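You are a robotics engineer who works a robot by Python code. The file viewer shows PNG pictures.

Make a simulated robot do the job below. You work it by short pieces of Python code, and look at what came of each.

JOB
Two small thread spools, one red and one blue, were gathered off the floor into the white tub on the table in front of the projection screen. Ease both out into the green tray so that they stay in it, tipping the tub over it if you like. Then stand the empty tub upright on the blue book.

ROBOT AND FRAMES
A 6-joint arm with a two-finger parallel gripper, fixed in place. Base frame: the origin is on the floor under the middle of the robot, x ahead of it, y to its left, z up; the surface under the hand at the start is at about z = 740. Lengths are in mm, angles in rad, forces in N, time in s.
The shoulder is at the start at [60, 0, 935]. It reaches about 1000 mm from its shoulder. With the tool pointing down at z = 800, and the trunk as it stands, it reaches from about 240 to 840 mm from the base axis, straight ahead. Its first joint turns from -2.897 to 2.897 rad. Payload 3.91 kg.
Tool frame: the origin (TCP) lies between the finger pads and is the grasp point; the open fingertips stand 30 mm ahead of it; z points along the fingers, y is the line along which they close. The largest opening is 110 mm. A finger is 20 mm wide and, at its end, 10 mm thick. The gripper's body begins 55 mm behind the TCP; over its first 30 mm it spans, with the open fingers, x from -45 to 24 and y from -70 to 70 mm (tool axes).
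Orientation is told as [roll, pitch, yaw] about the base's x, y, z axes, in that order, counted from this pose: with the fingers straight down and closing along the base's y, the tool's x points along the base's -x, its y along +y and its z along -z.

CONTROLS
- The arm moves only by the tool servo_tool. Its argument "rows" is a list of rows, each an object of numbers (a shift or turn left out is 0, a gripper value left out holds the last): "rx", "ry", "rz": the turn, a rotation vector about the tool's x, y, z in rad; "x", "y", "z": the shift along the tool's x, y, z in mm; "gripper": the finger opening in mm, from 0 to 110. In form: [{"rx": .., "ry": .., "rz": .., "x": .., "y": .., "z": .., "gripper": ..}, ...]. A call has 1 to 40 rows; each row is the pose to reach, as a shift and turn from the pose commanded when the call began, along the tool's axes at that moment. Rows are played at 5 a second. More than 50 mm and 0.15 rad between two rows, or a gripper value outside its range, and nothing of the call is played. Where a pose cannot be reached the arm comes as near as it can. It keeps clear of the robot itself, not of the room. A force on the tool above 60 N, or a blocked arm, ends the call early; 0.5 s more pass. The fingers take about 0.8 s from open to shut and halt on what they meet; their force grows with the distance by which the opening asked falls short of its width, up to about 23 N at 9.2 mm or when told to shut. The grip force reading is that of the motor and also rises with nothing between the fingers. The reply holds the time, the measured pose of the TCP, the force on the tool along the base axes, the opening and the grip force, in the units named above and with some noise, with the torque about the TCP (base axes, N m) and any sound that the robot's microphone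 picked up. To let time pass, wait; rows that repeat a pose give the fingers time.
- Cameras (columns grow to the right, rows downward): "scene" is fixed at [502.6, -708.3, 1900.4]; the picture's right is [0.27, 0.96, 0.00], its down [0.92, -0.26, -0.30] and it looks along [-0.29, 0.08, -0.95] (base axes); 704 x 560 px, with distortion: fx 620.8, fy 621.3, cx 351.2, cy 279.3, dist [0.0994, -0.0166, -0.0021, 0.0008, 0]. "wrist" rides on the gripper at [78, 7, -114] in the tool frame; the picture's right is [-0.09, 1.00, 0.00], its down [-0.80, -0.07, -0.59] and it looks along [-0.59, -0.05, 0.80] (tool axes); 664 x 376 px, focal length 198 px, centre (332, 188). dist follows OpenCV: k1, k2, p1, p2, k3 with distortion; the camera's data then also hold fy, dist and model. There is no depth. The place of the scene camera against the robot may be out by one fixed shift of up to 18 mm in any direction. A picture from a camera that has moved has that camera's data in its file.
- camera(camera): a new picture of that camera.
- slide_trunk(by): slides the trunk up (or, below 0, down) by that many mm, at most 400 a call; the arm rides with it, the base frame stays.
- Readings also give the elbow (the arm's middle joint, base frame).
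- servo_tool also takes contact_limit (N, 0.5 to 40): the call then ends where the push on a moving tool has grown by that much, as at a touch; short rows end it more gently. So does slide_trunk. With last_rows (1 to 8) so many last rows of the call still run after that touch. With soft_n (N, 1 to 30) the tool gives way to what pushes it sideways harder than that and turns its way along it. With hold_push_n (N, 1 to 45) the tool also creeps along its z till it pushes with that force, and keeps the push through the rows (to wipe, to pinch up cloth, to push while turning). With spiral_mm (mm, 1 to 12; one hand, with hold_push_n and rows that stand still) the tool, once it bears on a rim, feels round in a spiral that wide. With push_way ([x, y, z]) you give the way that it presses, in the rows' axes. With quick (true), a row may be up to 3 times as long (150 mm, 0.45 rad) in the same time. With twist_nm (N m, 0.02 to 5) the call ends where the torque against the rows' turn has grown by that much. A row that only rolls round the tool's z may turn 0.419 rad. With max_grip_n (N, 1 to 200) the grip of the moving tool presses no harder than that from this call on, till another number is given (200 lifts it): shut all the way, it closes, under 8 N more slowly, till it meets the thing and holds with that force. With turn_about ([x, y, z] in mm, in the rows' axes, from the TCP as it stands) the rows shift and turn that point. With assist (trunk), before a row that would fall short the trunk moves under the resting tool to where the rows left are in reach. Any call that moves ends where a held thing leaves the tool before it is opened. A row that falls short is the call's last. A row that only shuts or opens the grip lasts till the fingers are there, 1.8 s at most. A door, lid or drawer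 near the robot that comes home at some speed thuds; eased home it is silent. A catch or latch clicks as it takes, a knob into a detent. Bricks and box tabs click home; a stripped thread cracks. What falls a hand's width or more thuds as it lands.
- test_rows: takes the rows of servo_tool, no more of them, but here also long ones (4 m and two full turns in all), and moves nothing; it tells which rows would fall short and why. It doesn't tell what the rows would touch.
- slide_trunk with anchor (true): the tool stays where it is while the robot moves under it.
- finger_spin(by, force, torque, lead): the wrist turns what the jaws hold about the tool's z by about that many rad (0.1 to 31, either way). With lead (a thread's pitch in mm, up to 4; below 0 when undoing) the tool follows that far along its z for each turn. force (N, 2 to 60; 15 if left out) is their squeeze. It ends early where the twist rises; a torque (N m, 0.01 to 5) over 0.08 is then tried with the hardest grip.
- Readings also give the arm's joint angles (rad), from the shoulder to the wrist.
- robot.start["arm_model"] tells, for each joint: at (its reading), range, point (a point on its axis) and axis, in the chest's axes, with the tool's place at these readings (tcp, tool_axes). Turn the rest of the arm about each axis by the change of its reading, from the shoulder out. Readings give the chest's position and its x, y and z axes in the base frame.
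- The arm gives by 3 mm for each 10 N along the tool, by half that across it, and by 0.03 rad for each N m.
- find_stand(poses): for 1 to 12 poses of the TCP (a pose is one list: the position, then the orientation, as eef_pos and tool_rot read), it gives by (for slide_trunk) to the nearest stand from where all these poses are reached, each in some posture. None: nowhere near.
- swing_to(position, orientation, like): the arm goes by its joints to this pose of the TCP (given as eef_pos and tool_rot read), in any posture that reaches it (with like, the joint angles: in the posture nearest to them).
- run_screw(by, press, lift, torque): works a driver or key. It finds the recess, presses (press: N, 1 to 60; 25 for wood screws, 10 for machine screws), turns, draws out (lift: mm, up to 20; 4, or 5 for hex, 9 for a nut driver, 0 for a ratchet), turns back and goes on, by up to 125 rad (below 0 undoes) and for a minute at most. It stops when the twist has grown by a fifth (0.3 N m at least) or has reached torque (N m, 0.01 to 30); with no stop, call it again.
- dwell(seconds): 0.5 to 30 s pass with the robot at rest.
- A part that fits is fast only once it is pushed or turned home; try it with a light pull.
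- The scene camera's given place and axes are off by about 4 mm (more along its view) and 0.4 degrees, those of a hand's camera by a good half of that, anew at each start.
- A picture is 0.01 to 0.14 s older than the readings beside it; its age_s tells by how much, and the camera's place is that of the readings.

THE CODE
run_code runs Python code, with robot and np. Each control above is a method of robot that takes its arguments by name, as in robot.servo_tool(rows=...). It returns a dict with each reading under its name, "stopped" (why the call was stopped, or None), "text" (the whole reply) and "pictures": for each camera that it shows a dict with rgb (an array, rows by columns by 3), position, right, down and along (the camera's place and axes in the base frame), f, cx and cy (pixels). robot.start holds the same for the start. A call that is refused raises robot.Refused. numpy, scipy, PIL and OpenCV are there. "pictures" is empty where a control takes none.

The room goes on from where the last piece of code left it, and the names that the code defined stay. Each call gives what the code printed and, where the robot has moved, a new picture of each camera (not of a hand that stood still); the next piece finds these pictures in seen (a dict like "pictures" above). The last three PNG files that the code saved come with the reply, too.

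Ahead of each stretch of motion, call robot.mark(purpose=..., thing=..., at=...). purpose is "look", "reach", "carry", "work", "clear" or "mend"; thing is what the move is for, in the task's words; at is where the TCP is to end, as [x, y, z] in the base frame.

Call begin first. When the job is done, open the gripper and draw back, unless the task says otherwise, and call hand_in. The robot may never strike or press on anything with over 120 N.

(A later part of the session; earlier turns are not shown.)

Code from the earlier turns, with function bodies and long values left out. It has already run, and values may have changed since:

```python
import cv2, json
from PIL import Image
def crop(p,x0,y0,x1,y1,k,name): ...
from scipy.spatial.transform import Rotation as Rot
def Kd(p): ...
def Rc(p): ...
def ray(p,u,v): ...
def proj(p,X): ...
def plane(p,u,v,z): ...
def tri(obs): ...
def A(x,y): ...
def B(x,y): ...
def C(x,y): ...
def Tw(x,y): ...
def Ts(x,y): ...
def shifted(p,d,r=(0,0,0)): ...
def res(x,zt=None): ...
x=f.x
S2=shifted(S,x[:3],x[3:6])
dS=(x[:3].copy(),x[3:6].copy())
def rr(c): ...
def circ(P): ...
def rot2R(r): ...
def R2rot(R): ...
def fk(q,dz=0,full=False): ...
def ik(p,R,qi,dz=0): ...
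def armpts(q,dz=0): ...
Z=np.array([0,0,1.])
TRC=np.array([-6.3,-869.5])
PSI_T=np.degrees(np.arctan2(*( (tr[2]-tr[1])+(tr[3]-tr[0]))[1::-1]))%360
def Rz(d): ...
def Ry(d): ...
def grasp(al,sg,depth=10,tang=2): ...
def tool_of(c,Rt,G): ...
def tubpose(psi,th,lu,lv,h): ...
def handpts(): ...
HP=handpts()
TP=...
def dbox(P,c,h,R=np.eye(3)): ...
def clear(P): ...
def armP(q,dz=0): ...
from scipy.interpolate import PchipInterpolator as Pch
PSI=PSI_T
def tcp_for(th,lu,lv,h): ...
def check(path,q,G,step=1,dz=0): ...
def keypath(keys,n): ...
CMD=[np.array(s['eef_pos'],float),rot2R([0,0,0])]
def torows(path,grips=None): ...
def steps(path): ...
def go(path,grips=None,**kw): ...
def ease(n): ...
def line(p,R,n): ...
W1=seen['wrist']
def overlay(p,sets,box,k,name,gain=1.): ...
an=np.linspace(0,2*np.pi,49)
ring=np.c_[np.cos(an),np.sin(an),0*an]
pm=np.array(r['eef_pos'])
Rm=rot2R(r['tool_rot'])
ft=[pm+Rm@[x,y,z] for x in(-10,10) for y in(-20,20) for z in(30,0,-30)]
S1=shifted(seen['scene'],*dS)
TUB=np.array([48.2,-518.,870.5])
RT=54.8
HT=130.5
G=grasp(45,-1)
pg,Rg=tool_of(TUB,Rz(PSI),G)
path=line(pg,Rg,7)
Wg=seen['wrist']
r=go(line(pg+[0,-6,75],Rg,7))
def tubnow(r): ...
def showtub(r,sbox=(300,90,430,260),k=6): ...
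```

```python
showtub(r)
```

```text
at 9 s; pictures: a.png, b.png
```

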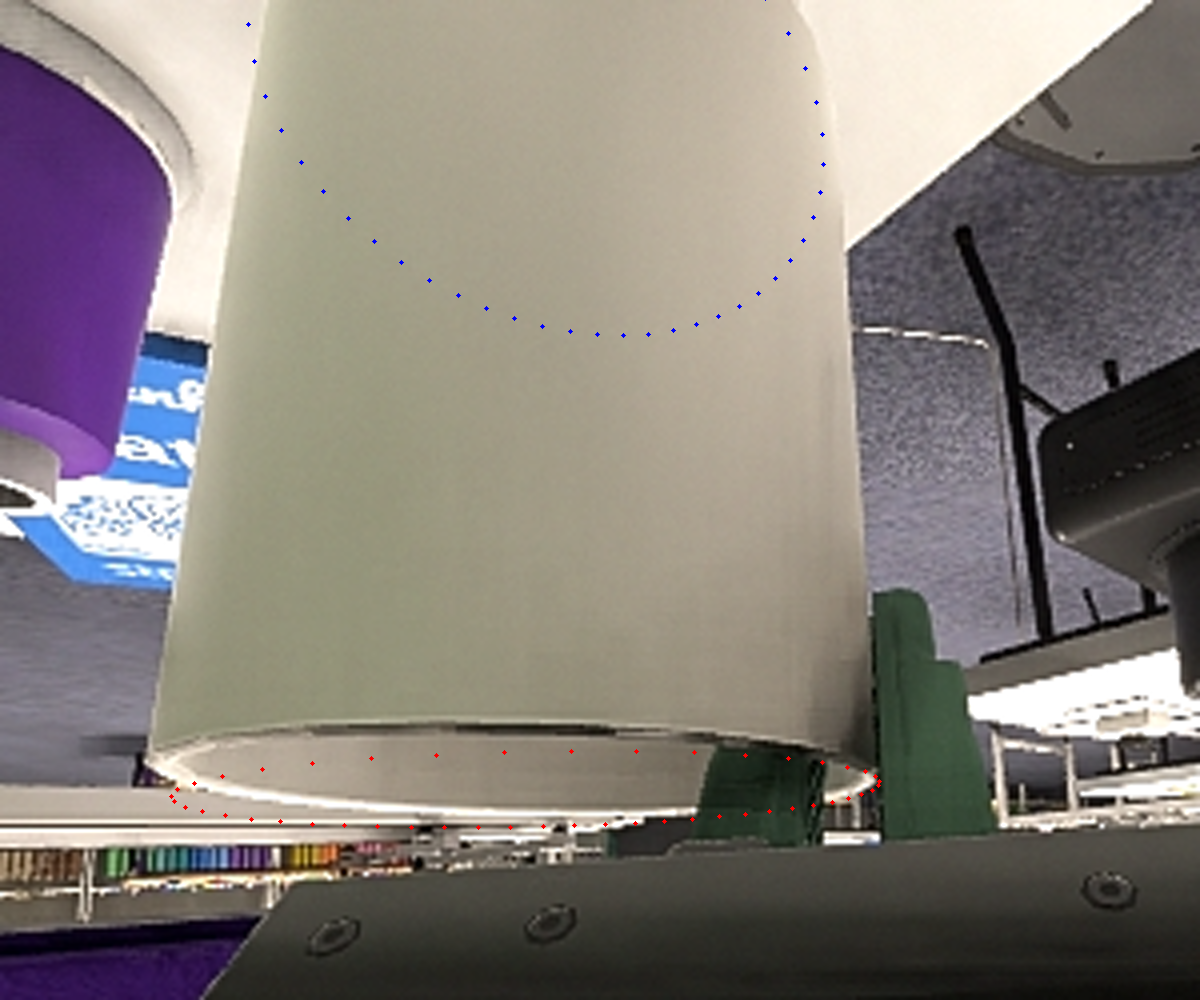

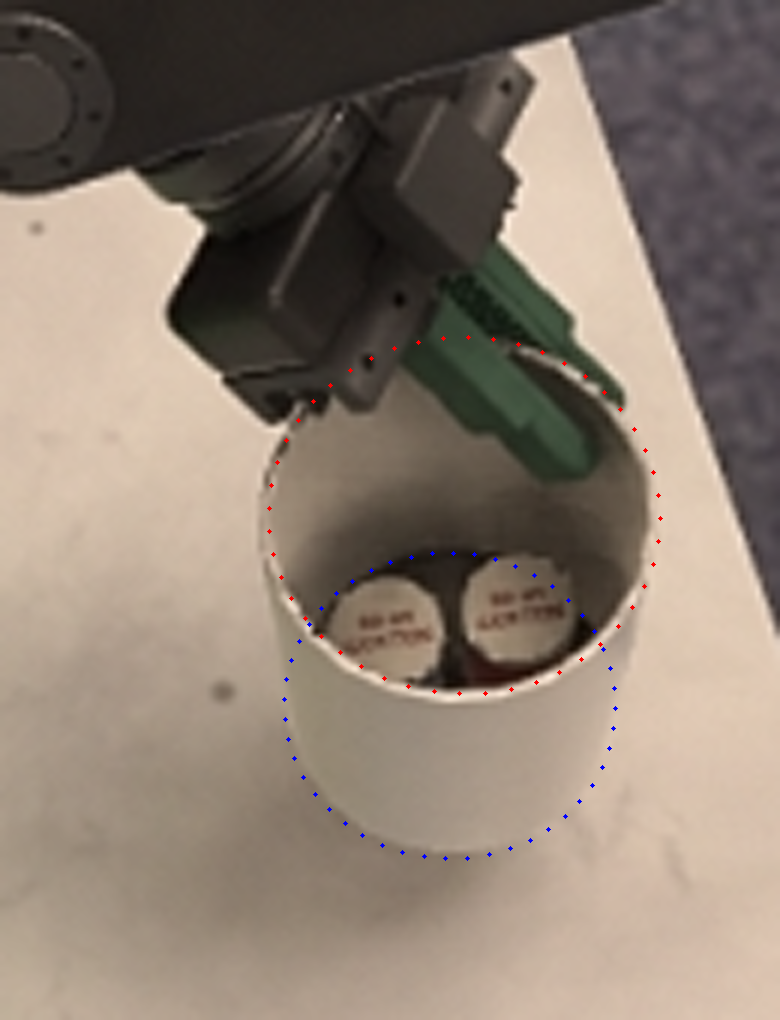

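```python
def smoothpath(keys,n):
    K=np.array(keys,float); f=Pch(K[:,0],K[:,1:]); t=np.linspace(0,1,n+1)[1:]
    a=0.2; v=1/(1-a)
    tt=np.where(t<a,v*t*t/(2*a),np.where(t>1-a,1-v*(1-t)**2/(2*a),v*(t-a/2)))
    return [(w[:3],Rz(w[3])@Ry(-w[4])@G[1]) for w in f(tt*K[-1,0])]
keys=[(0,*CMD[0],PSI,0),(4,2,-570,962,PSI,15),(8,-5,-660,958,PSI,35),(12,-11,-755,915,PSI,55),(15,-15,-812,875,PSI,68),(19,*tcp_for(80,-28,20,44),PSI,80)]
path=smoothpath(keys,22); print(steps(path))
q=check(path,np.array(r['joint angles']),G)
print(robot.test_rows(rows=torows(path))['text'])
```

```text
(np.float64(29.81598751783396), 0.0984035135811324)
0 [   8.4 -494.8  936.8] th 0 [  98.   49.   57.   24.  112. -146.] 0.0 hand [167.2 165.4 166.   87.4] tub [111.7  72.4  74.2] arm [264.1 297.7 277.6]
1 [   7.8 -501.5  940.5] th 2 [  98.   49.   55.   24.  112. -146.] 0.0 hand [170.2 168.9 164.9  87.2] tub [103.9  75.1  73.4] arm [268.9 304.4 281.7]
2 [   6.8 -512.8  946.5] th 4 [  97.   50.   53.   23.  112. -145.] 0.0 hand [176.  174.4 163.7  87. ] tub [91.5 79.3 73. ] arm [277.  315.4 288.4]
3 [   5.4 -529.1  953.7] th 7 [  97.   50.   50.   22.  112. -144.] 0.0 hand [184.6 180.9 163.3  88.9] tub [76.1 84.2 76.5] arm [287.7 329.8 296.6]
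4 [   3.6 -550.   959.9] th 11 [  96.   51.   47.   20.  111. -143.] 0.0 hand [183.8 186.5 162.8  94.7] tub [62.7 87.9 82.9] arm [298.9 344.7 304.2]
5 [   1.8 -572.1  962. ] th 15 [  95.   52.   44.   17.  109. -143.] 0.0 hand [168.8 188.  162.7 102.2] tub [58.6 88.1 89.5] arm [306.3 355.3 307.7]
6 [  -0.1 -595.4  961.6] th 20 [  95.   53.   41.   15.  106. -142.] 0.0 hand [153.4 187.2 164.1 105.6] tub [54.4 86.5 96.1] arm [311.6 363.1 307.4]
7 [  -2.  -619.8  960.6] th 26 [  94.   54.   38.   12.  103. -142.] 0.0 hand [140.3 186.  165.6 110.1] tub [ 44.2  85.4 105.7] arm [315.9 369.5 304.9]
8 [  -3.9 -644.7  959.1] th 32 [  93.   55.   35.    8.  100. -141.] 0.0 hand [131.1 184.6 167.2 116. ] tub [ 29.9  85.  116.3] arm [318.6 373.6 299.5]
9 [  -5.7 -669.9  956.5] th 37 [  92.   57.   33.    5.   97. -141.] 0.0 hand [126.4 182.4 171.6 122.1] tub [ 34.1  84.7 125.4] arm [318.8 374.6 291.4]
10 [  -7.4 -696.2  947.5] th 43 [  91.   59.   30.    2.   92. -140.] 0.0 hand [118.6 174.1 178.3 125.9] tub [ 36.4  79.2 131.9] arm [311.4 366.2 276.9]
11 [  -9.  -722.7  933.9] th 48 [  90.   62.   28.   -2.   88. -139.] 0.0 hand [104.4 160.4 188.6 127.9] tub [ 39.7  70.2 144.1] arm [295.7 350.3 258.1]
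12 [ -10.5 -747.7  919.2] th 53 [  89.   64.   27.   -6.   83. -138.] 0.0 hand [ 90.6 145.1 190.1 129.7] tub [ 45.3  61.1 160.7] arm [275.1 330.7 236.8]
13 [ -12.  -770.9  905.3] th 58 [  88.   67.   25.   -9.   79. -137.] 0.0 hand [ 80.8 130.8 189.2 131.9] tub [ 54.8  53.3 180.6] arm [253.7 309.3 215.3]
14 [ -13.3 -793.4  889.9] th 63 [  88.   69.   23.  -13.   75. -135.] 0.0 hand [ 73.9 115.3 191.6 134.4] tub [ 64.   44.6 202.8] arm [229.4 285.1 191.9]
15 [ -14.8 -810.8  876.1] th 68 [  87.   72.   22.  -16.   70. -133.] 0.0 hand [ 70.9 101.6 194.8 137.1] tub [ 60.7  37.5 220.9] arm [206.4 262.  170.7]
16 [ -16.8 -822.8  865.1] th 71 [  87.   73.   23.  -20.   66. -131.] 0.0 hand [ 69.9  90.8 193.6 139.6] tub [ 53.6  32.7 234.8] arm [186.5 241.9 153.2]
17 [ -19.  -832.9  855.4] th 75 [  86.   74.   23.  -23.   63. -129.] 0.0 hand [ 70.3  81.4 191.5 141.8] tub [ 48.2  28.9 247.2] arm [167.9 223.1 137.2]
18 [ -21.1 -839.2  848.5] th 77 [  86.   75.   24.  -26.   60. -127.] 0.0 hand [ 70.5  74.8 190.4 143.3] tub [ 42.5  26.5 255.7] arm [154.  209.  125.7]
19 [ -22.7 -842.1  844.2] th 79 [  86.   75.   25.  -27.   58. -125.] 0.0 hand [ 70.3  70.7 186.7 144.1] tub [ 38.   25.2 260.4] arm [145.1 199.9 118.6]
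20 [ -23.7 -843.1  841.9] th 80 [  86.   75.   26.  -29.   57. -124.] 0.0 hand [ 69.8  68.6 184.2 144.4] tub [ 35.9  24.6 262.6] arm [140.2 194.8 114.8]
21 [ -24.1 -843.4  841.2] th 80 [  86.   75.   26.  -29.   56. -124.] 0.0 hand [ 69.5  67.9 183.2 144.5] tub [ 35.3  24.4 263.2] arm [138.7 193.2 113.6]
every row is in reach
at 9 s; pictures: scene, wrist
```

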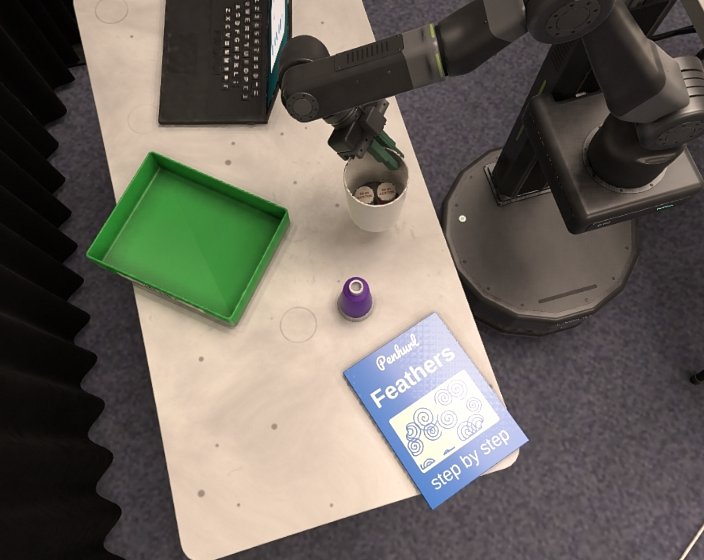

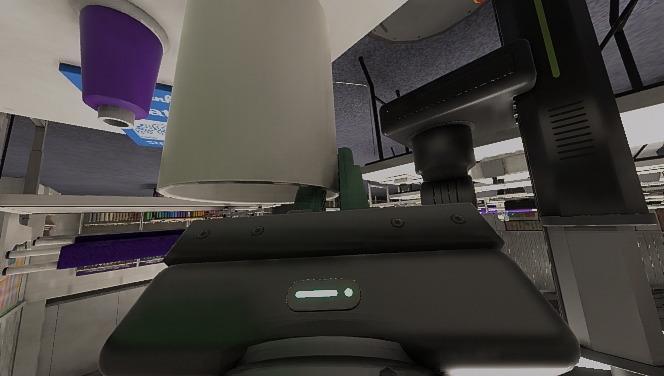

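```python
r=go(path)
```

```text
t: 14.1
eef_pos: [-23.9, -843.5, 842.7]
tool_rot: [0.004, 0.61, 0.863]
contact_force: [0.2, -0.5, -1.8]
torque: [0.1, -0.03, -0.01]
finger_gap: 9.3
gripper_force: 22.8
joint angles: [1.503, 1.293, 0.0, 0.475, -0.51, 0.976, -2.159]
elbow: [90.3, -399.1, 1102.4]
joints allow a turn about the tool's z of: [5.061, -0.698]
trunk travel left (down, up): [-350.0, 190.0]
chest position: [-0.4, -2.1, 935.6]
chest axes: [[1.0, 0.0, 0.0004], [0.0, 1.0, 0.003], [-0.0004, -0.003, 1.0]]
err [ 0.2 -0.1  1.5] [ 2.8  1.9 -1.1]
at 14 s; pictures: scene, wrist
```

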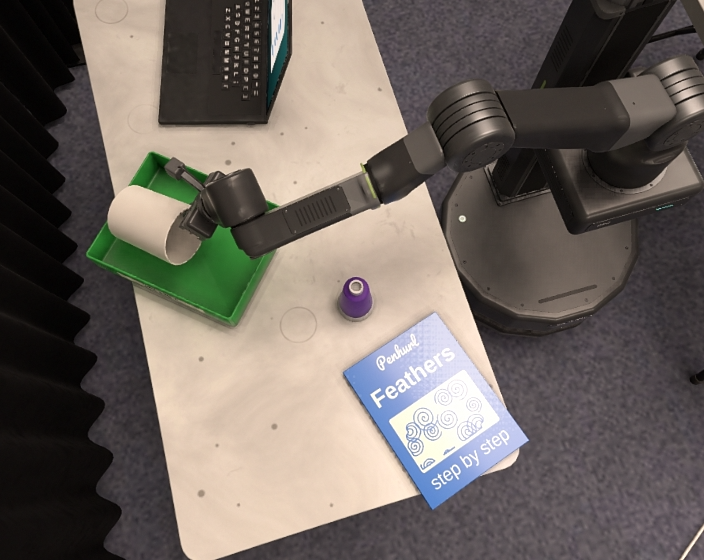

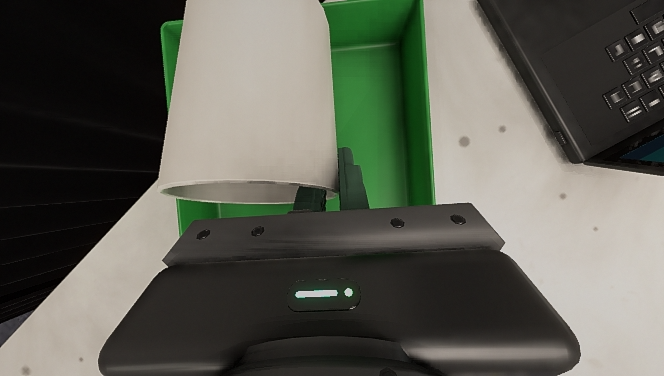

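```python
Rr=Rz(PSI_T)
def rect(z,a=146,b=117):
    cs=[(a,b),(a,-b),(-a,-b),(-a,b),(a,b)]
    return np.concatenate([np.linspace(np.r_[TRC,z]+Rr@[*p_,0],np.r_[TRC,z]+Rr@[*q_,0],15) for p_,q_ in zip(cs,cs[1:])])
c,Rt=tubnow(r); sets=[(c+RT*ring@Rt.T,(255,0,0)),(c+(52*ring-HT*Z)@Rt.T,(0,0,255)),(rect(798),(255,255,0)),(rect(743,143,114),(255,0,255))]
overlay(seen['wrist'],sets,(120,0,480,250),3,'a.png',1.2); overlay(shifted(seen['scene'],*dS),sets,(70,130,310,340),5,'b.png')
keys=[(th,*tcp_for(th,lu,20,h),PSI,th) for th,lu,h in[(80,-28,44),(90,-20,22),(100,-8,15),(110,6,16),(120,22,26)]]
keys=[(k[0]-80,*k[1:]) for k in keys]
path=smoothpath(keys,22); print(steps(path))
q=check(path,np.array(r['joint angles']),G,2)
print(robot.test_rows(rows=torows(path))['text'])
```

```text
(np.float64(4.432289405435578), 0.039666573908962235)
0 [ -24.  -843.3  840.5] th 80 [  86.   75.   26.  -29.   56. -124.] 0.0 hand [ 69.4  67.3 182.  144.9] tub [ 35.2  24.2 263.3] arm [137.3 191.7 112.4]
2 [ -23.6 -842.8  835.4] th 82 [  86.   74.   29.  -33.   52. -121.] 0.0 hand [ 68.8  62.4 172.  148.5] tub [ 34.5  23.1 264.3] arm [126.3 179.4 102.5]
4 [ -23.1 -842.2  826.8] th 86 [  86.   74.   35.  -40.   47. -114.] 0.0 hand [ 59.   54.7 152.2 154.8] tub [ 33.4  22.6 266.9] arm [106.6 156.3  81.6]
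6 [ -23.  -842.1  821. ] th 91 [  86.   74.   39.  -49.   42. -105.] 0.0 hand [ 50.   49.9 131.2 157.1] tub [ 31.1  21.7 268.9] arm [ 89.1 133.4  61.6]
8 [ -23.4 -842.6  817.3] th 95 [ 86.  74.  43. -59.  39. -95.] 0.0 hand [ 43.1  47.5 110.6 156. ] tub [ 26.7  17.5 266.4] arm [ 74.4 112.8  45.3]
10 [ -24.2 -843.6  815.7] th 100 [ 86.  74.  46. -70.  37. -85.] 0.0 hand [ 38.3  47.3  90.8 154.6] tub [ 22.5  15.7 264.2] arm [62.7 95.2 36.2]
12 [ -25.2 -844.7  815.7] th 105 [ 87.  74.  48. -81.  37. -75.] 0.0 hand [ 34.9  48.9  73.3 153.2] tub [ 18.9  15.9 262.2] arm [53.1 80.4 34. ]
14 [ -26.5 -846.2  815.8] th 109 [ 87.  75.  50. -91.  38. -66.] 0.0 hand [ 31.5  50.7  58.2 151.7] tub [ 16.6  16.5 260.6] arm [44.  66.7 36.2]
16 [ -28.1 -848.1  817.1] th 114 [ 88.  76.  50. -99.  40. -59.] 0.0 hand [ 27.5  52.3  48.  149.9] tub [ 21.7  18.7 259.5] arm [35.9 54.8 41.1]
18 [ -29.8 -850.1  820.7] th 118 [  88.   76.   50. -106.   42.  -54.] 0.0 hand [ 23.7  51.1  45.2 148.2] tub [ 32.1  23.4 259.3] arm [29.6 46.5 46.1]
20 [ -30.8 -851.2  822.9] th 120 [  89.   77.   50. -109.   43.  -52.] 0.0 hand [ 21.2  51.   45.5 147.3] tub [ 36.9  26.2 259.4] arm [26.4 42.5 48.7]
21 [ -30.9 -851.4  823.2] th 120 [  89.   77.   50. -109.   43.  -52.] 0.0 hand [ 21.   51.   45.6 147.1] tub [ 37.5  26.6 259.4] arm [26.  42.1 49. ]
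every row is in reach
at 14 s; pictures: scene, wrist, a.png, b.png
```

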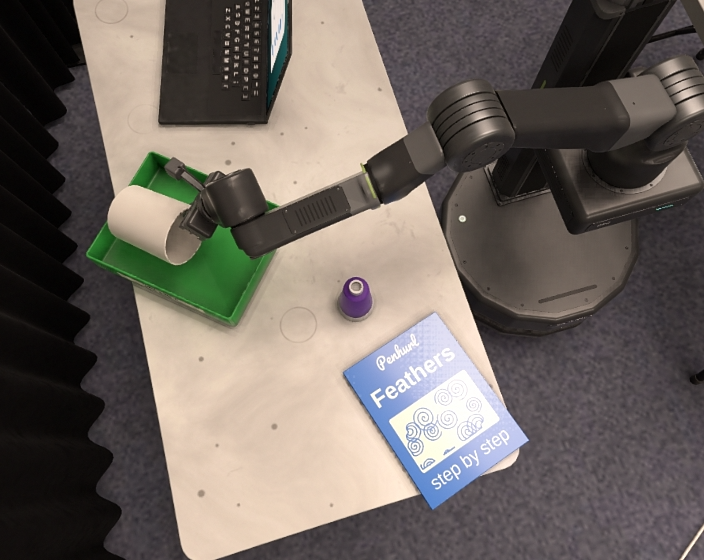

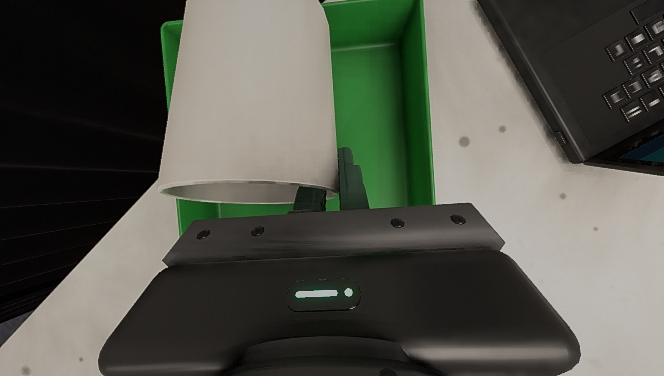

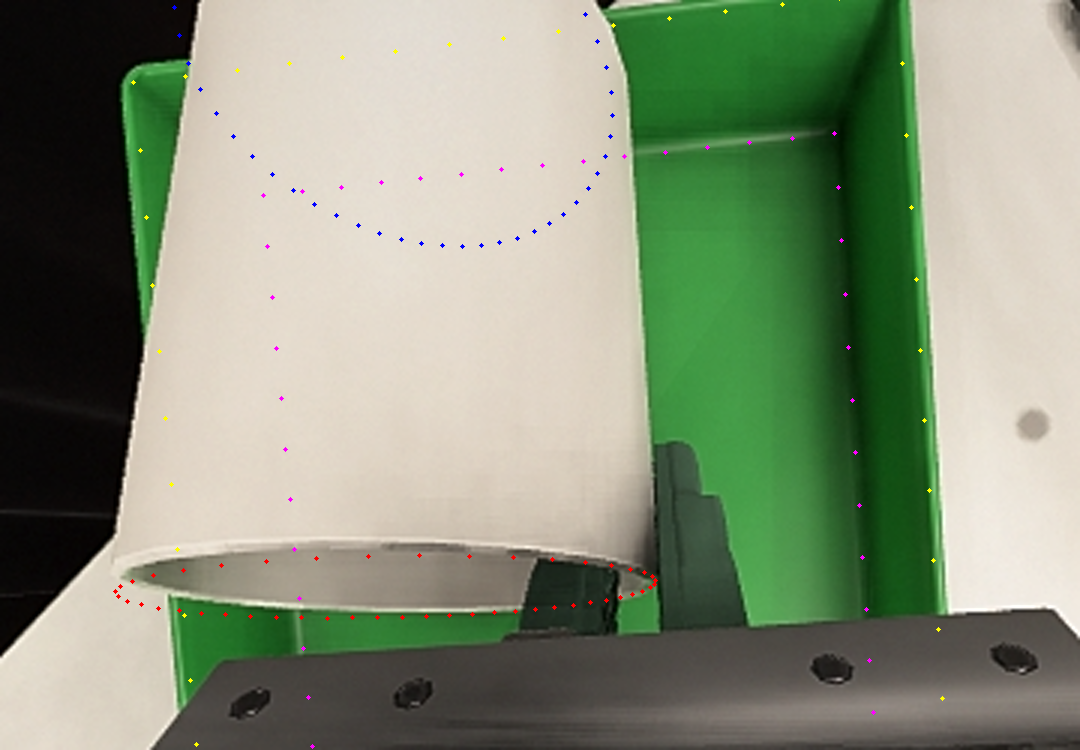

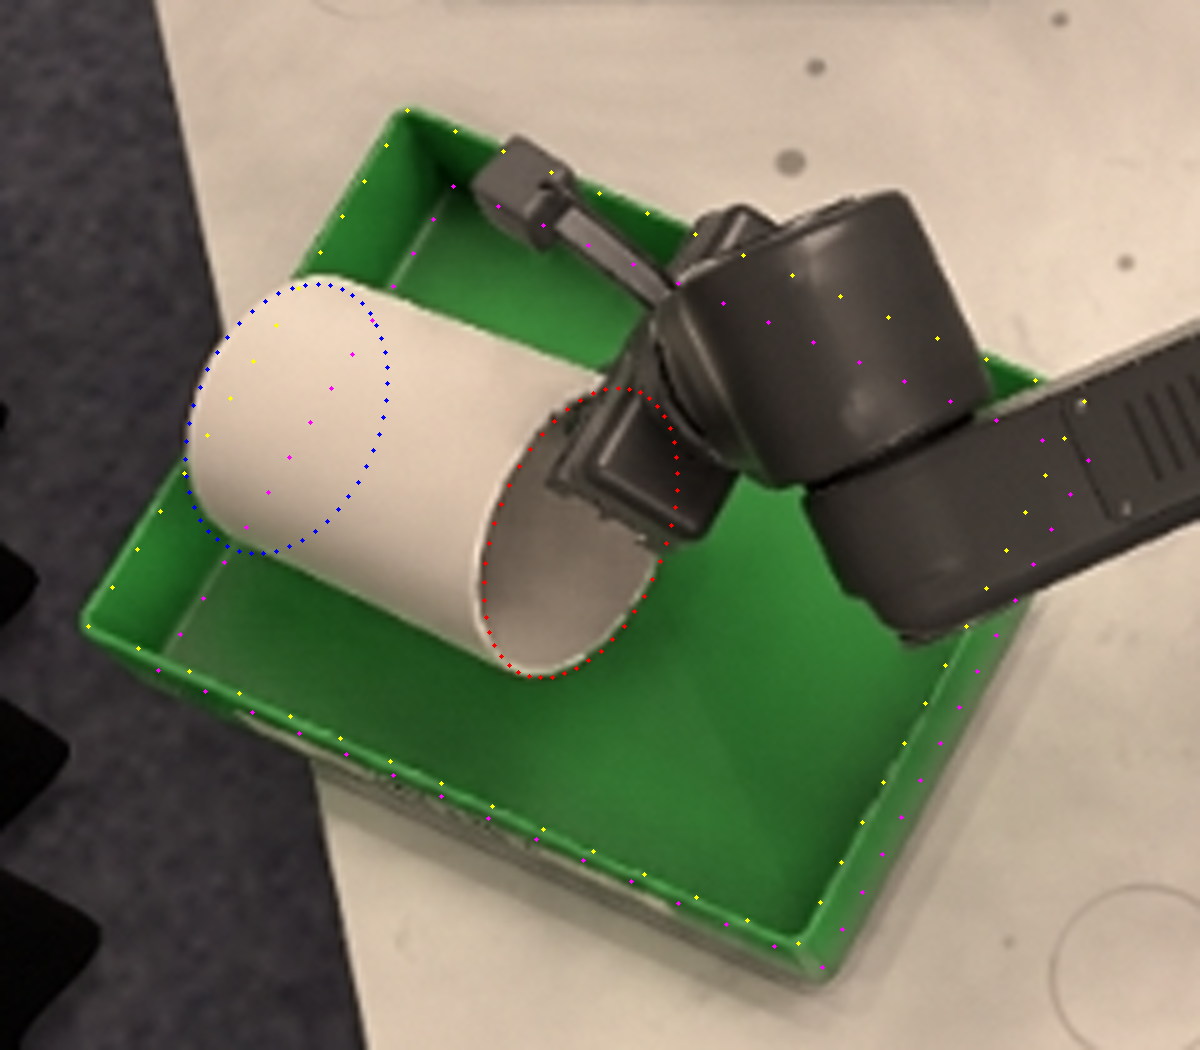

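```python
robot.mark(purpose='work',thing='tip the tub to ease the spools into the green tray',at=[float(v) for v in path[-1][0]])
r=go(path)
```

```text
t: 18.8
eef_pos: [-29.3, -850.5, 824.9]
tool_rot: [-0.013, 1.308, 0.849]
contact_force: [-0.4, 0.1, -0.4]
torque: [0.02, 0.01, 0.01]
finger_gap: 9.2
gripper_force: 23.3
joint angles: [1.545, 1.325, 0.0, 0.895, -1.908, 0.759, -0.887]
elbow: [69.5, -402.6, 1090.9]
joints allow a turn about the tool's z of: [3.84, -2.094]
trunk travel left (down, up): [-350.0, 190.0]
chest position: [-0.5, -1.9, 935.6]
chest axes: [[1.0, 0.0, 0.0005], [0.0, 1.0, 0.0028], [-0.0005, -0.0028, 1.0]]
err [1.6 0.9 1.7] [-1.5 -3.2 -0.2]
at 19 s; pictures: scene, wrist
```

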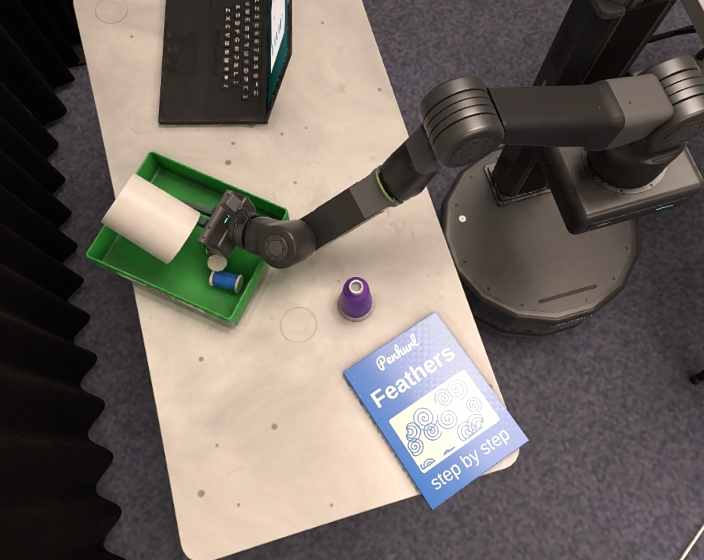

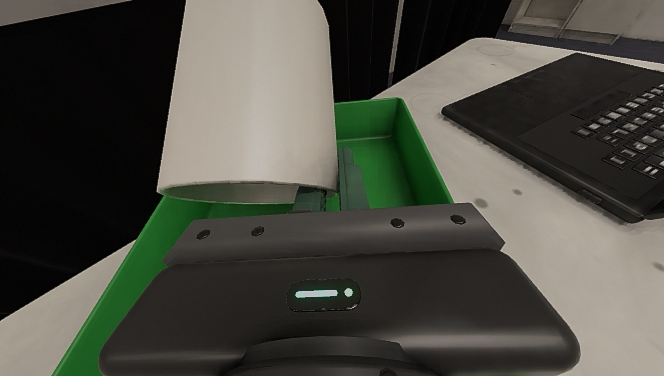

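```python
crop(seen['scene'],150,190,290,330,7,'a.png')
PSB=243; BK=np.array([420,-523,745.+HT]); pb,Rb=tool_of(BK,Rz(PSB),G); print(pb)
keys=[(0,*CMD[0],PSI,120),(3,-24,-838,875,PSI,106),(7,10,-775,945,PSI,76),(11,95,-680,1000,231,44),(15,225,-575,1008,236,16),(18,325,-522,975,240,4),(21,pb[0]-3,pb[1]-1,925,PSB,0),(24,*(pb+[0,0,20]),PSB,0)]
path=smoothpath(keys,30); print(steps(path))
q=check(path,np.array(r['joint angles']),G,1)
print(robot.test_rows(rows=torows(path))['text'])
```

```text
[ 374.1 -501.9  865.5]
(np.float64(43.91409336298579), 0.14295981452391923)
0 [ -30.9 -851.3  824.6] th 120 [  89.   77.   50. -109.   43.  -52.] 0.0 hand [ 23.   52.7  45.7 147.1] tub [ 38.2  27.9 259.7] arm [27.  44.2 48.6]
1 [ -30.8 -851.1  828.9] th 119 [  88.   76.   50. -107.   42.  -54.] 0.0 hand [ 29.3  58.1  46.2 147.2] tub [ 40.3  31.9 260.3] arm [30.5 50.9 47.4]
2 [ -30.3 -850.2  836.1] th 117 [  88.   75.   50. -104.   41.  -56.] 0.0 hand [ 37.9  67.1  49.8 147.7] tub [ 44.   38.6 260.9] arm [38.  62.4 45.4]
3 [ -29.2 -848.   846.1] th 115 [ 88.  73.  51. -99.  40. -61.] 0.0 hand [ 48.9  80.1  60.6 148.8] tub [ 49.2  48.  261.5] arm [51.1 79.3 44.5]
4 [ -27.1 -844.   859.1] th 111 [ 87.  71.  51. -91.  39. -68.] 0.0 hand [ 65.   94.8  81.8 151. ] tub [ 55.9  60.1 262. ] arm [ 71.3 102.6  45.1]
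5 [ -24. -838.  875.] th 106 [ 86.  69.  51. -79.  38. -78.] 0.0 hand [ 83.7 108.7 113.4 154.4] tub [ 62.7  75.3 262.5] arm [ 99.5 133.7  54.6]
6 [ -19.  -827.9  892.8] th 100 [ 85.  66.  49. -64.  40. -92.] 0.0 hand [ 92.4 124.3 146.8 159.9] tub [ 72.   92.8 259.5] arm [137.1 173.7  80.1]
7 [ -11.3 -812.6  911. ] th 92 [  84.   63.   47.  -49.   45. -106.] 0.0 hand [102.3 140.2 170.1 168.6] tub [ 86.9 111.6 241.4] arm [181.  219.9 119.2]
8 [  -1.5 -794.2  928.7] th 84 [  84.   61.   44.  -36.   52. -117.] 0.0 hand [113.5 156.  180.2 175. ] tub [100.4 119.7 215. ] arm [225.2 266.5 163. ]
9 [  10. -775.  945.] th 76 [  84.   59.   41.  -26.   61. -124.] 0.0 hand [125.5 171.1 181.5 182.7] tub [101.1 120.7 188.9] arm [264.6 308.  203.5]
10 [  25.3 -754.2  961.6] th 68 [  83.   57.   38.  -18.   70. -129.] 0.0 hand [136.3 187.1 184.  195.3] tub [108.4 123.6 163.5] arm [300.9 345.4 239.2]
11 [  45.7 -730.5  978.5] th 60 [  83.   56.   35.  -11.   79. -132.] 0.0 hand [147.9 203.9 175.3 213.5] tub [102.5 128.3 140.3] arm [334.6 379.1 270.1]
12 [  69.5 -705.3  992.3] th 52 [  82.   55.   33.   -5.   88. -133.] 0.0 hand [165.2 218.4 153.4 231.7] tub [ 82.  132.3 125.4] arm [358.2 394.4 290.9]
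13 [  95. -680. 1000.] th 44 [  82.   54.   32.    1.   95. -133.] 0.0 hand [178.8 226.8 135.4 244.7] tub [ 79.  132.7 105.4] arm [368.3 403.  302.5]
14 [ 123.6 -653.5 1003.2] th 36 [  81.   53.   33.    6.  100. -132.] 0.0 hand [197.6 229.1 124.  260.5] tub [104.  131.   69.9] arm [371.  409.  309.1]
15 [ 156.4 -625.5 1005.7] th 29 [  79.   52.   34.   12.  105. -130.] 0.0 hand [225.4 231.1 120.1 282.9] tub [129.9 130.9  29.5] arm [370.9 413.7 311.1]
16 [ 191.  -598.5 1007.4] th 22 [  77.   51.   35.   18.  109. -129.] 0.0 hand [258.4 232.9 121.9 310.5] tub [152.5 132.2  21.4] arm [368.9 410.8 301.7]
17 [ 225. -575. 1008.] th 16 [  75.   51.   37.   23.  111. -127.] 0.0 hand [260.9 233.9 123.2 338.6] tub [185.7 133.9  27.9] arm [367.  402.3 292. ]
18 [ 260.9 -554.  1002.4] th 11 [  73.   51.   38.   27.  112. -125.] 0.0 hand [261.1 228.9 123.7 368.3] tub [222.7 130.3  33.6] arm [361.7 387.5 276.9]
19 [ 297.  -535.3  989.4] th 7 [  70.   52.   40.   31.  112. -123.] 0.0 hand [262.7 216.7 131.  400.5] tub [260.4 119.9  53.4] arm [352.8 365.7 254.8]
20 [ 325. -522.  975.] th 4 [  68.   53.   40.   34.  111. -123.] 0.0 hand [265.9 202.8 127.6 427.5] tub [290.1 107.6  83.8] arm [344.6 344.7 234.9]
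21 [ 345.9 -513.   959.4] th 2 [  66.   54.   41.   35.  111. -123.] 0.0 hand [267.7 187.6 109.5 449.6] tub [312.2  93.6 108.7] arm [336.4 324.5 217.8]
22 [ 363.  -506.   941.6] th 1 [  65.   56.   41.   36.  110. -123.] 0.0 hand [264.3 170.1  94.9 468.9] tub [330.7  77.  129.1] arm [327.1 303.  200.8]
23 [ 371.1 -502.9  925. ] th 0 [  64.   57.   42.   36.  109. -124.] 0.0 hand [258.9 153.7  83.9 476.7] tub [339.3  61.  138.3] arm [317.4 285.  186. ]
24 [ 372.6 -502.4  911.9] th 0 [  64.   58.   42.   36.  107. -125.] 0.0 hand [252.6 140.6  74.7 475.5] tub [340.4  47.9 139.6] arm [308.5 271.9 174.2]
25 [ 373.5 -502.1  901.8] th 0 [  64.   59.   43.   36.  106. -125.] 0.0 hand [247.9 130.5  68.3 474.5] tub [341.   37.8 140.3] arm [301.7 261.8 165.1]
26 [ 373.9 -501.9  894.4] th 0 [  64.   59.   43.   36.  106. -126.] 0.0 hand [244.5 123.1  64.  473.7] tub [341.3  30.4 140.6] arm [296.7 254.4 158.3]
27 [ 374.1 -501.9  889.4] th 0 [  64.   59.   43.   36.  105. -126.] 0.0 hand [242.2 118.1  61.3 473.1] tub [341.3  25.4 140.7] arm [293.3 249.3 153.8]
28 [ 374.1 -501.9  886.5] th 0 [  64.   60.   43.   36.  105. -126.] 0.0 hand [240.8 115.2  59.8 472.7] tub [341.3  22.5 140.7] arm [291.2 246.4 151.1]
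29 [ 374.1 -501.9  885.5] th 0 [  64.   60.   43.   36.  105. -126.] 0.0 hand [240.4 114.2  59.3 472.6] tub [341.3  21.5 140.7] arm [290.6 245.5 150.2]
every row is in reach
at 20 s; pictures: scene, wrist, a.png
```

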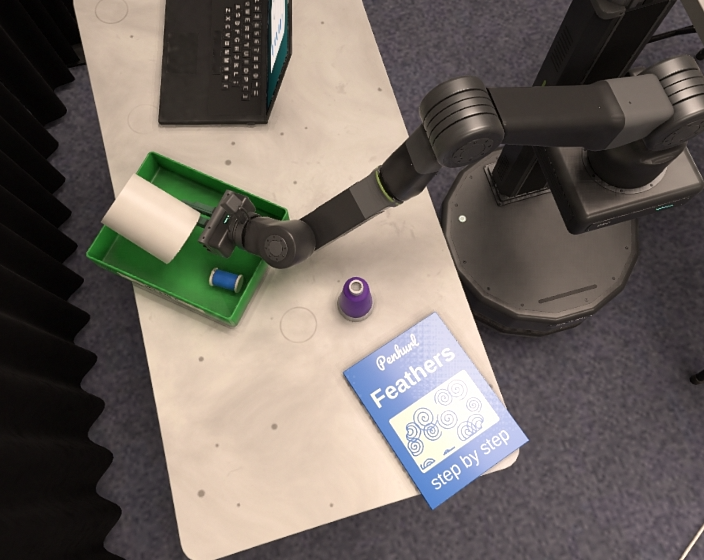

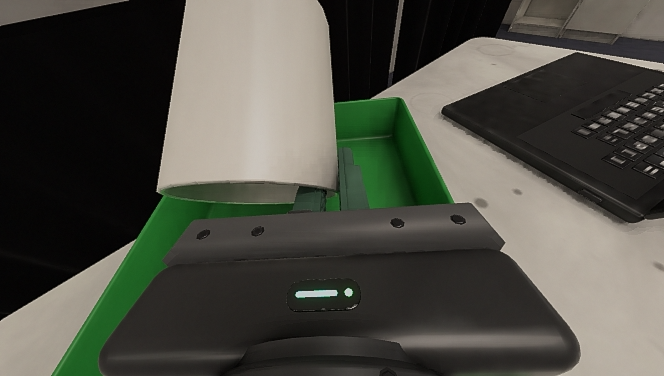

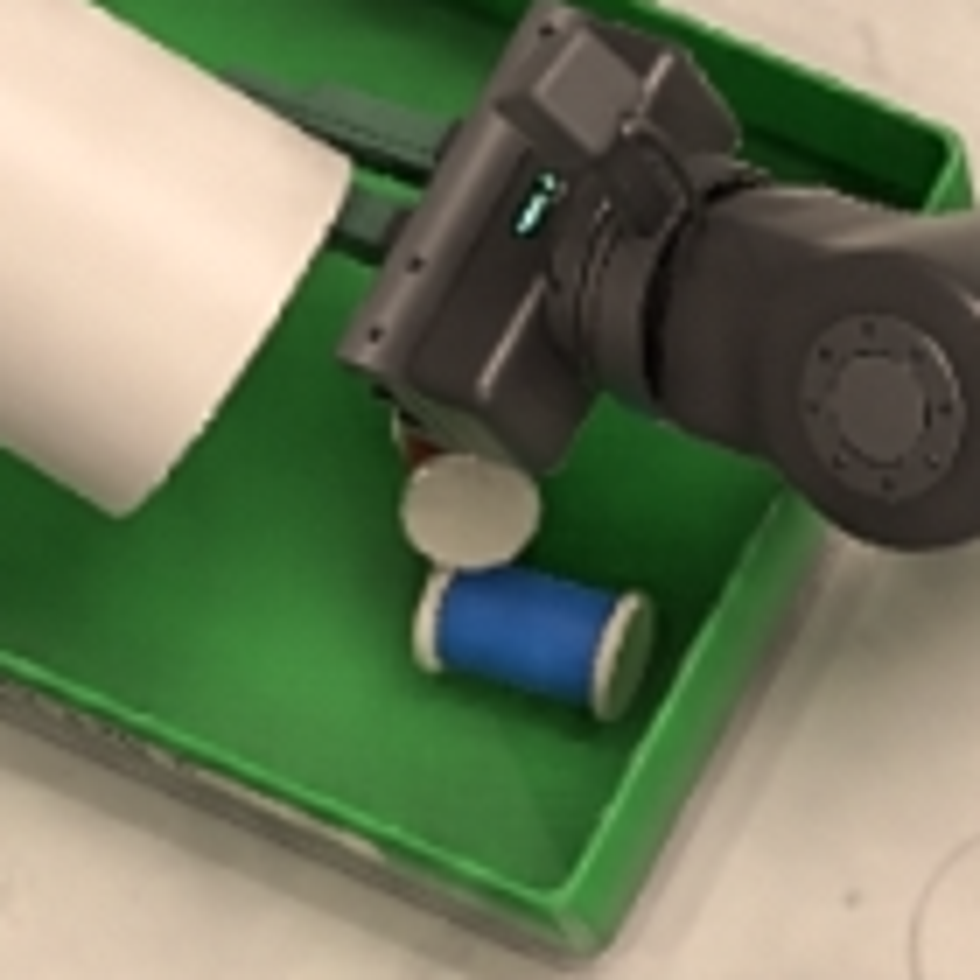

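```python
Wn=seen['wrist']
crop(Wn,140,0,380,220,5,'a.png'); crop(Wg,140,0,380,220,5,'b.png')
def edges(p,rows,lo,hi):
    g=cv2.GaussianBlur(p['rgb'].astype(np.float32),(0,0),0.8); out=[]
    for v in rows:
        d=np.linalg.norm(np.gradient(g[v,:,:],axis=0),axis=1); i=lo(v)+np.argmax(d[lo(v):hi(v)])
        out.append((i+0.5*(d[i-1]-d[i+1])/(d[i-1]-2*d[i]+d[i+1]),v))
    return np.array(out)
L=edges(Wn,range(10,180,10),lambda v:int(186-v*.155)-5,lambda v:int(186-v*.155)+6)
Rr_=edges(Wn,range(40,140,10),lambda v:int(328+v*.05)-5,lambda v:int(328+v*.05)+5)
print(L.T,Rr_.T)
```

```text
[[184.  182.3 180.9 179.2 177.7 176.2 174.5 173.1 171.3 170.  168.3 166.9
  165.2 163.6 162.2 160.4 159. ]
 [ 10.   20.   30.   40.   50.   60.   70.   80.   90.  100.  110.  120.
  130.  140.  150.  160.  170. ]] [[329.4 329.9 330.7 331.4 332.  332.8 333.5 333.9 334.6 335.3]
 [ 40.   50.   60.   70.   80.   90.  100.  110.  120.  130. ]]
at 20 s; pictures: a.png, b.png
```

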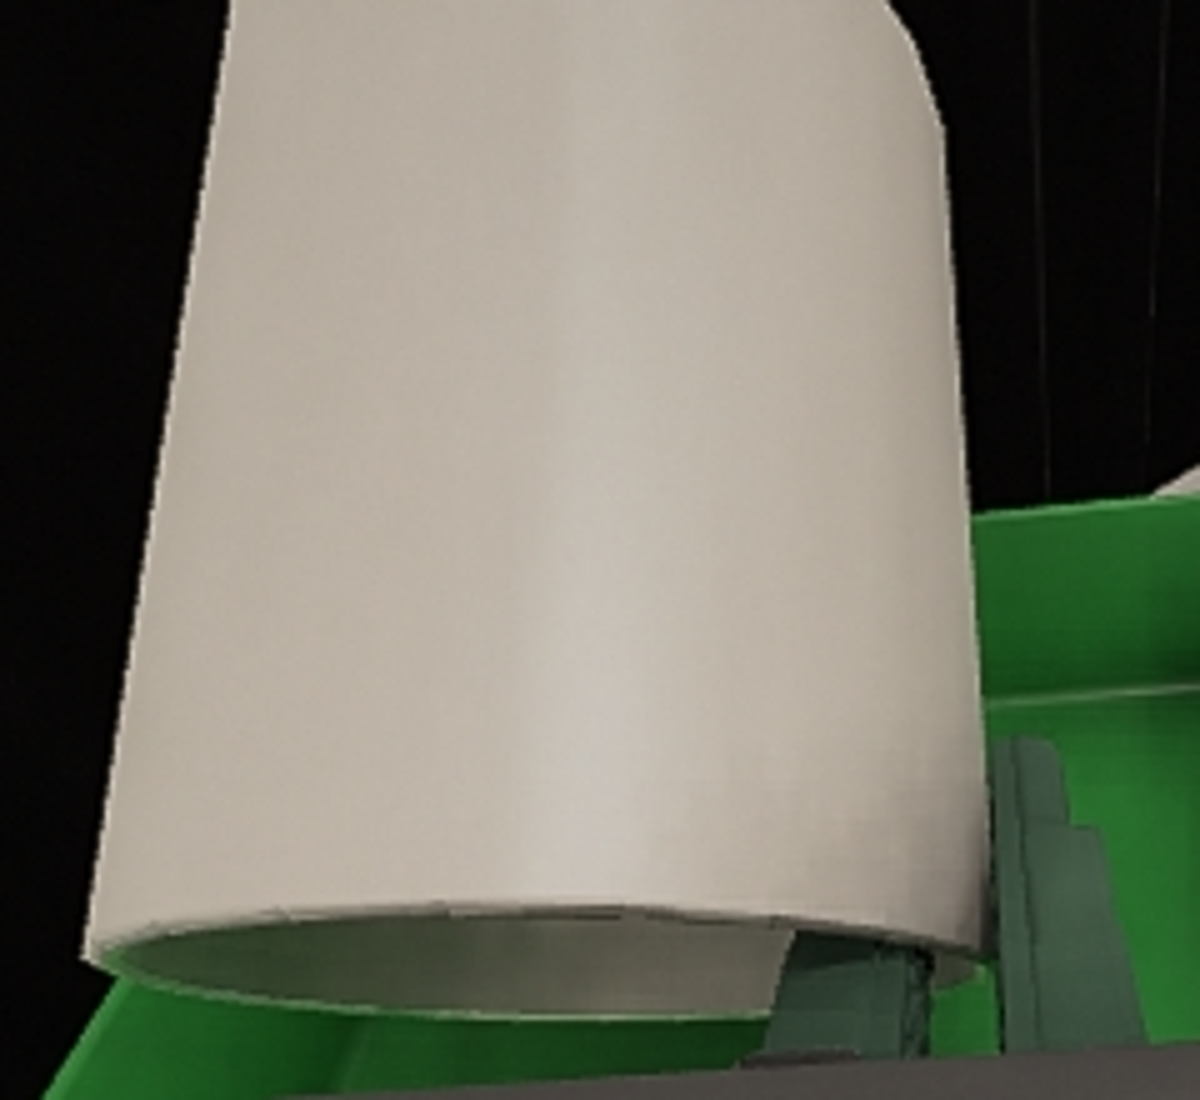

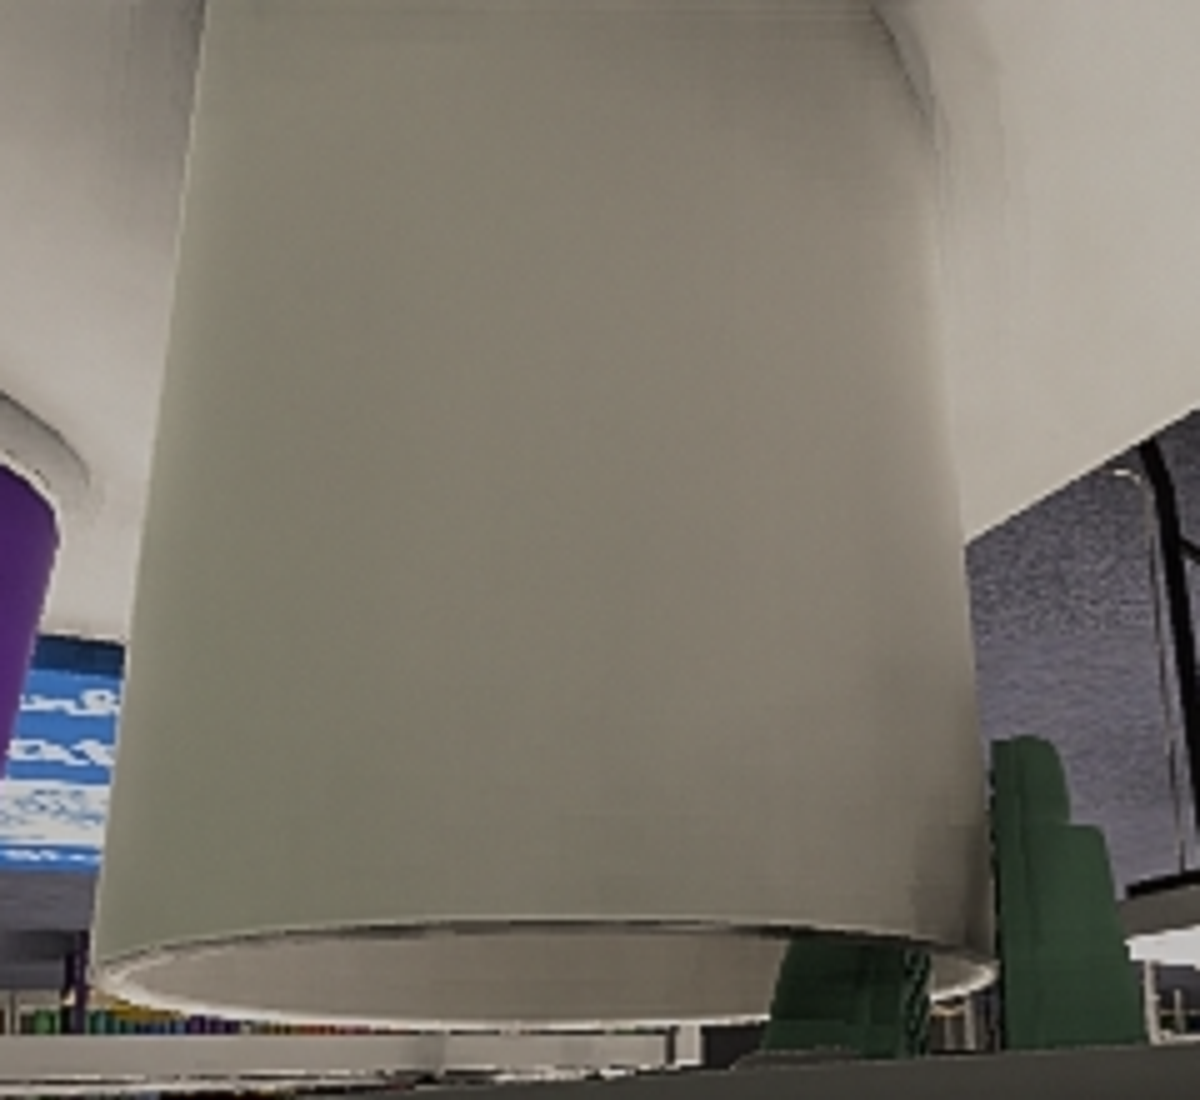

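```python
def Rx(d): return Rot.from_euler('x',d,degrees=True).as_matrix()
keys=[(0,*CMD[0],PSI,120),(3,-24,-838,875,PSI,106),(7,8,-770,950,PSI,77),(11,90,-660,1010,230,47),(15,222,-548,1020,234,19),(18,328,-512,980,239,5),(21,pb[0]-3,pb[1]-1,925,PSB,0),(23,*(pb+[0,0,18]),PSB,0)]
path=smoothpath(keys,30)
ub=Rz(PSB)[:,0]
path=[(p,Rot.from_rotvec(ub*np.radians(1.7)*np.clip((i-15)/10,0,1)).as_matrix()@R) for i,(p,R) in enumerate(path)]
print(steps(path))
q=np.array(r['joint angles']); cl=[];j5=[]
for p,R in path:
    q,e=ik(p,R,q);Rt=R@G[1].T;c=p-Rt@G[0]; cl.append(np.r_[clear(p+HP@R.T),clear(c+TP@Rt.T),e]);j5.append(np.degrees(q[5]))
print(np.min(cl,0),np.max(cl,0)[-1],max(j5))
tt=robot.test_rows(rows=torows(path))['text']; print(tt)
if 'every row' in tt and np.min(cl,0)[6]>28 and steps(path)[0]<50 and steps(path)[1]<.15:
    robot.mark(purpose='carry',thing='empty white tub, onto the blue book',at=[float(v) for v in pb])
    r=go(path)
```

```text
(np.float64(44.41285916049237), 0.12907135400096176)
[ 22.9  52.6  45.7 147.1  38.1  19.5  32.5 121.9   0. ] 5.900606190313645e-13 108.76864164617457
every row is in reach
t: 26.5
eef_pos: [376.6, -500.8, 883.9]
tool_rot: [-0.044, -0.787, 1.129]
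contact_force: [-1.4, -0.5, -1.2]
torque: [-0.02, 0.03, -0.02]
finger_gap: 8.9
gripper_force: 22.8
joint angles: [1.121, 1.023, 0.0, 0.785, 0.635, 1.805, -2.234]
elbow: [209.6, -307.6, 1201.6]
joints allow a turn about the tool's z of: [5.236, -0.698]
trunk travel left (down, up): [-350.0, 190.0]
chest position: [0.7, -2.1, 935.1]
chest axes: [[1.0, 0.0, -0.0006], [0.0, 1.0, 0.0023], [0.0006, -0.0023, 1.0]]
err [2.5 1.1 0.4] [ 1.2 -2.2 -1.7]
at 26 s; pictures: scene, wrist
```

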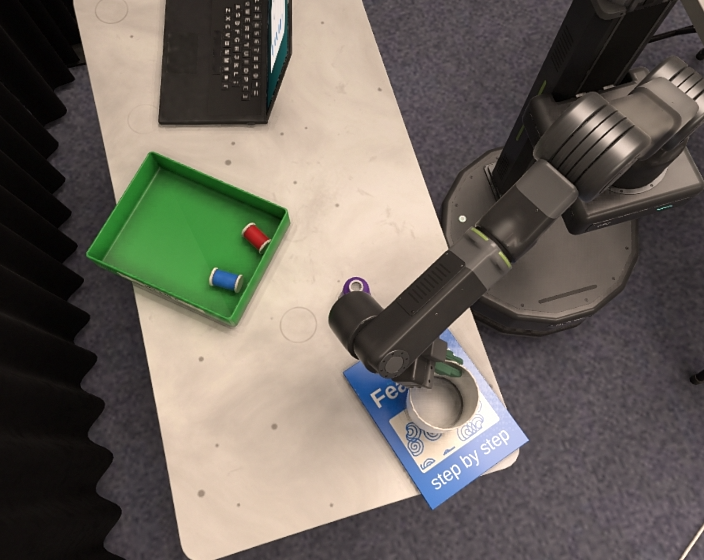

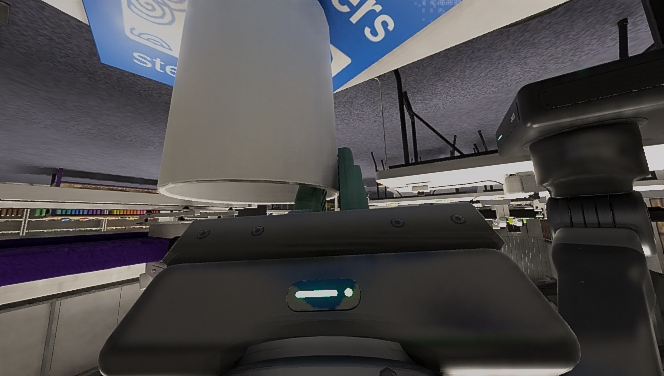

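```python
p_,R_=CMD[0].copy(),CMD[1].copy()
r=go([(p_-Z*d,R_) for d in(3,6,9,11,13,15,17,19,21,23)],contact_limit=3)
```

```text
t: 28.2
eef_pos: [374.3, -500.2, 873.5]
tool_rot: [-0.045, -0.786, 1.128]
contact_force: [0.2, -1.1, 0.8]
torque: [-0.06, 0.02, 0.01]
finger_gap: 8.9
gripper_force: 23.2
joint angles: [1.119, 1.033, 0.0, 0.794, 0.634, 1.785, -2.246]
elbow: [210.0, -309.1, 1198.5]
joints allow a turn about the tool's z of: [5.236, -0.698]
trunk travel left (down, up): [-350.0, 190.0]
chest position: [0.7, -2.0, 935.0]
chest axes: [[1.0, 0.0, -0.0005], [0.0, 1.0, 0.0022], [0.0005, -0.0022, 1.0]]
stopped in row 6: the force on the tool changed by as much as was asked; the commanded pose now lies on the row's line, as far along as the tool got
err [ 0.2  1.7 13. ] [ 0.  -2.4 -3.4]
at 28 s; pictures: scene, wrist
```

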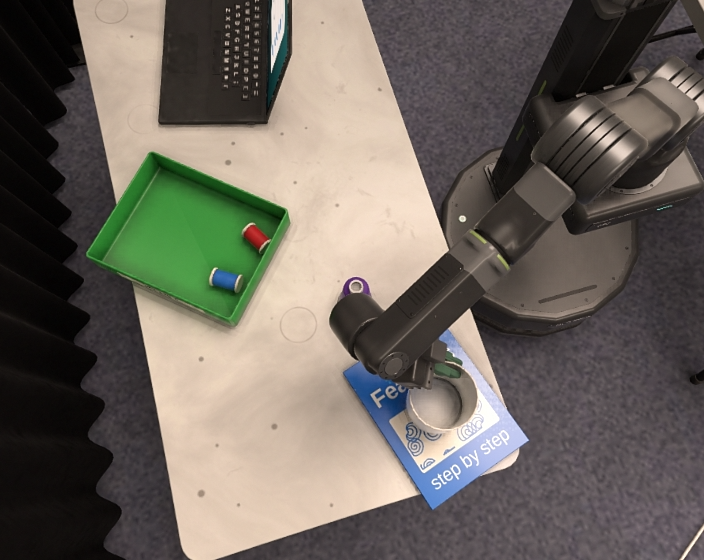

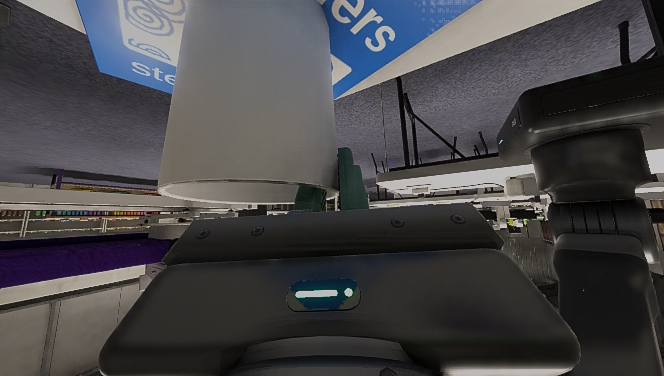

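```python
Wn=seen['wrist']; crop(Wn,60,0,200,110,8,'a.png')
for z in(745,752,759): print(z,plane(S2,330+618/6-.5,295+1288/6-.5,z),(proj(Wn,plane(S2,330+618/6-.5,295+1288/6-.5,z))[0]-[60,0]+.5)*8, proj(W1,plane(S2,330+80/6-.5,295+466/6-.5,z))[0])
crop(W1,60,60,160,140,8,'b.png')
```

```text
745 [ 589.  -579.1  745. ] [341.8 545.6] [76.2 85.7]
752 [ 588.4 -579.8  752. ] [326.2 591.5] [75.4 90.6]
759 [ 587.9 -580.5  759. ] [310.2 638.3] [74.7 95.5]
at 28 s; pictures: a.png, b.png
```

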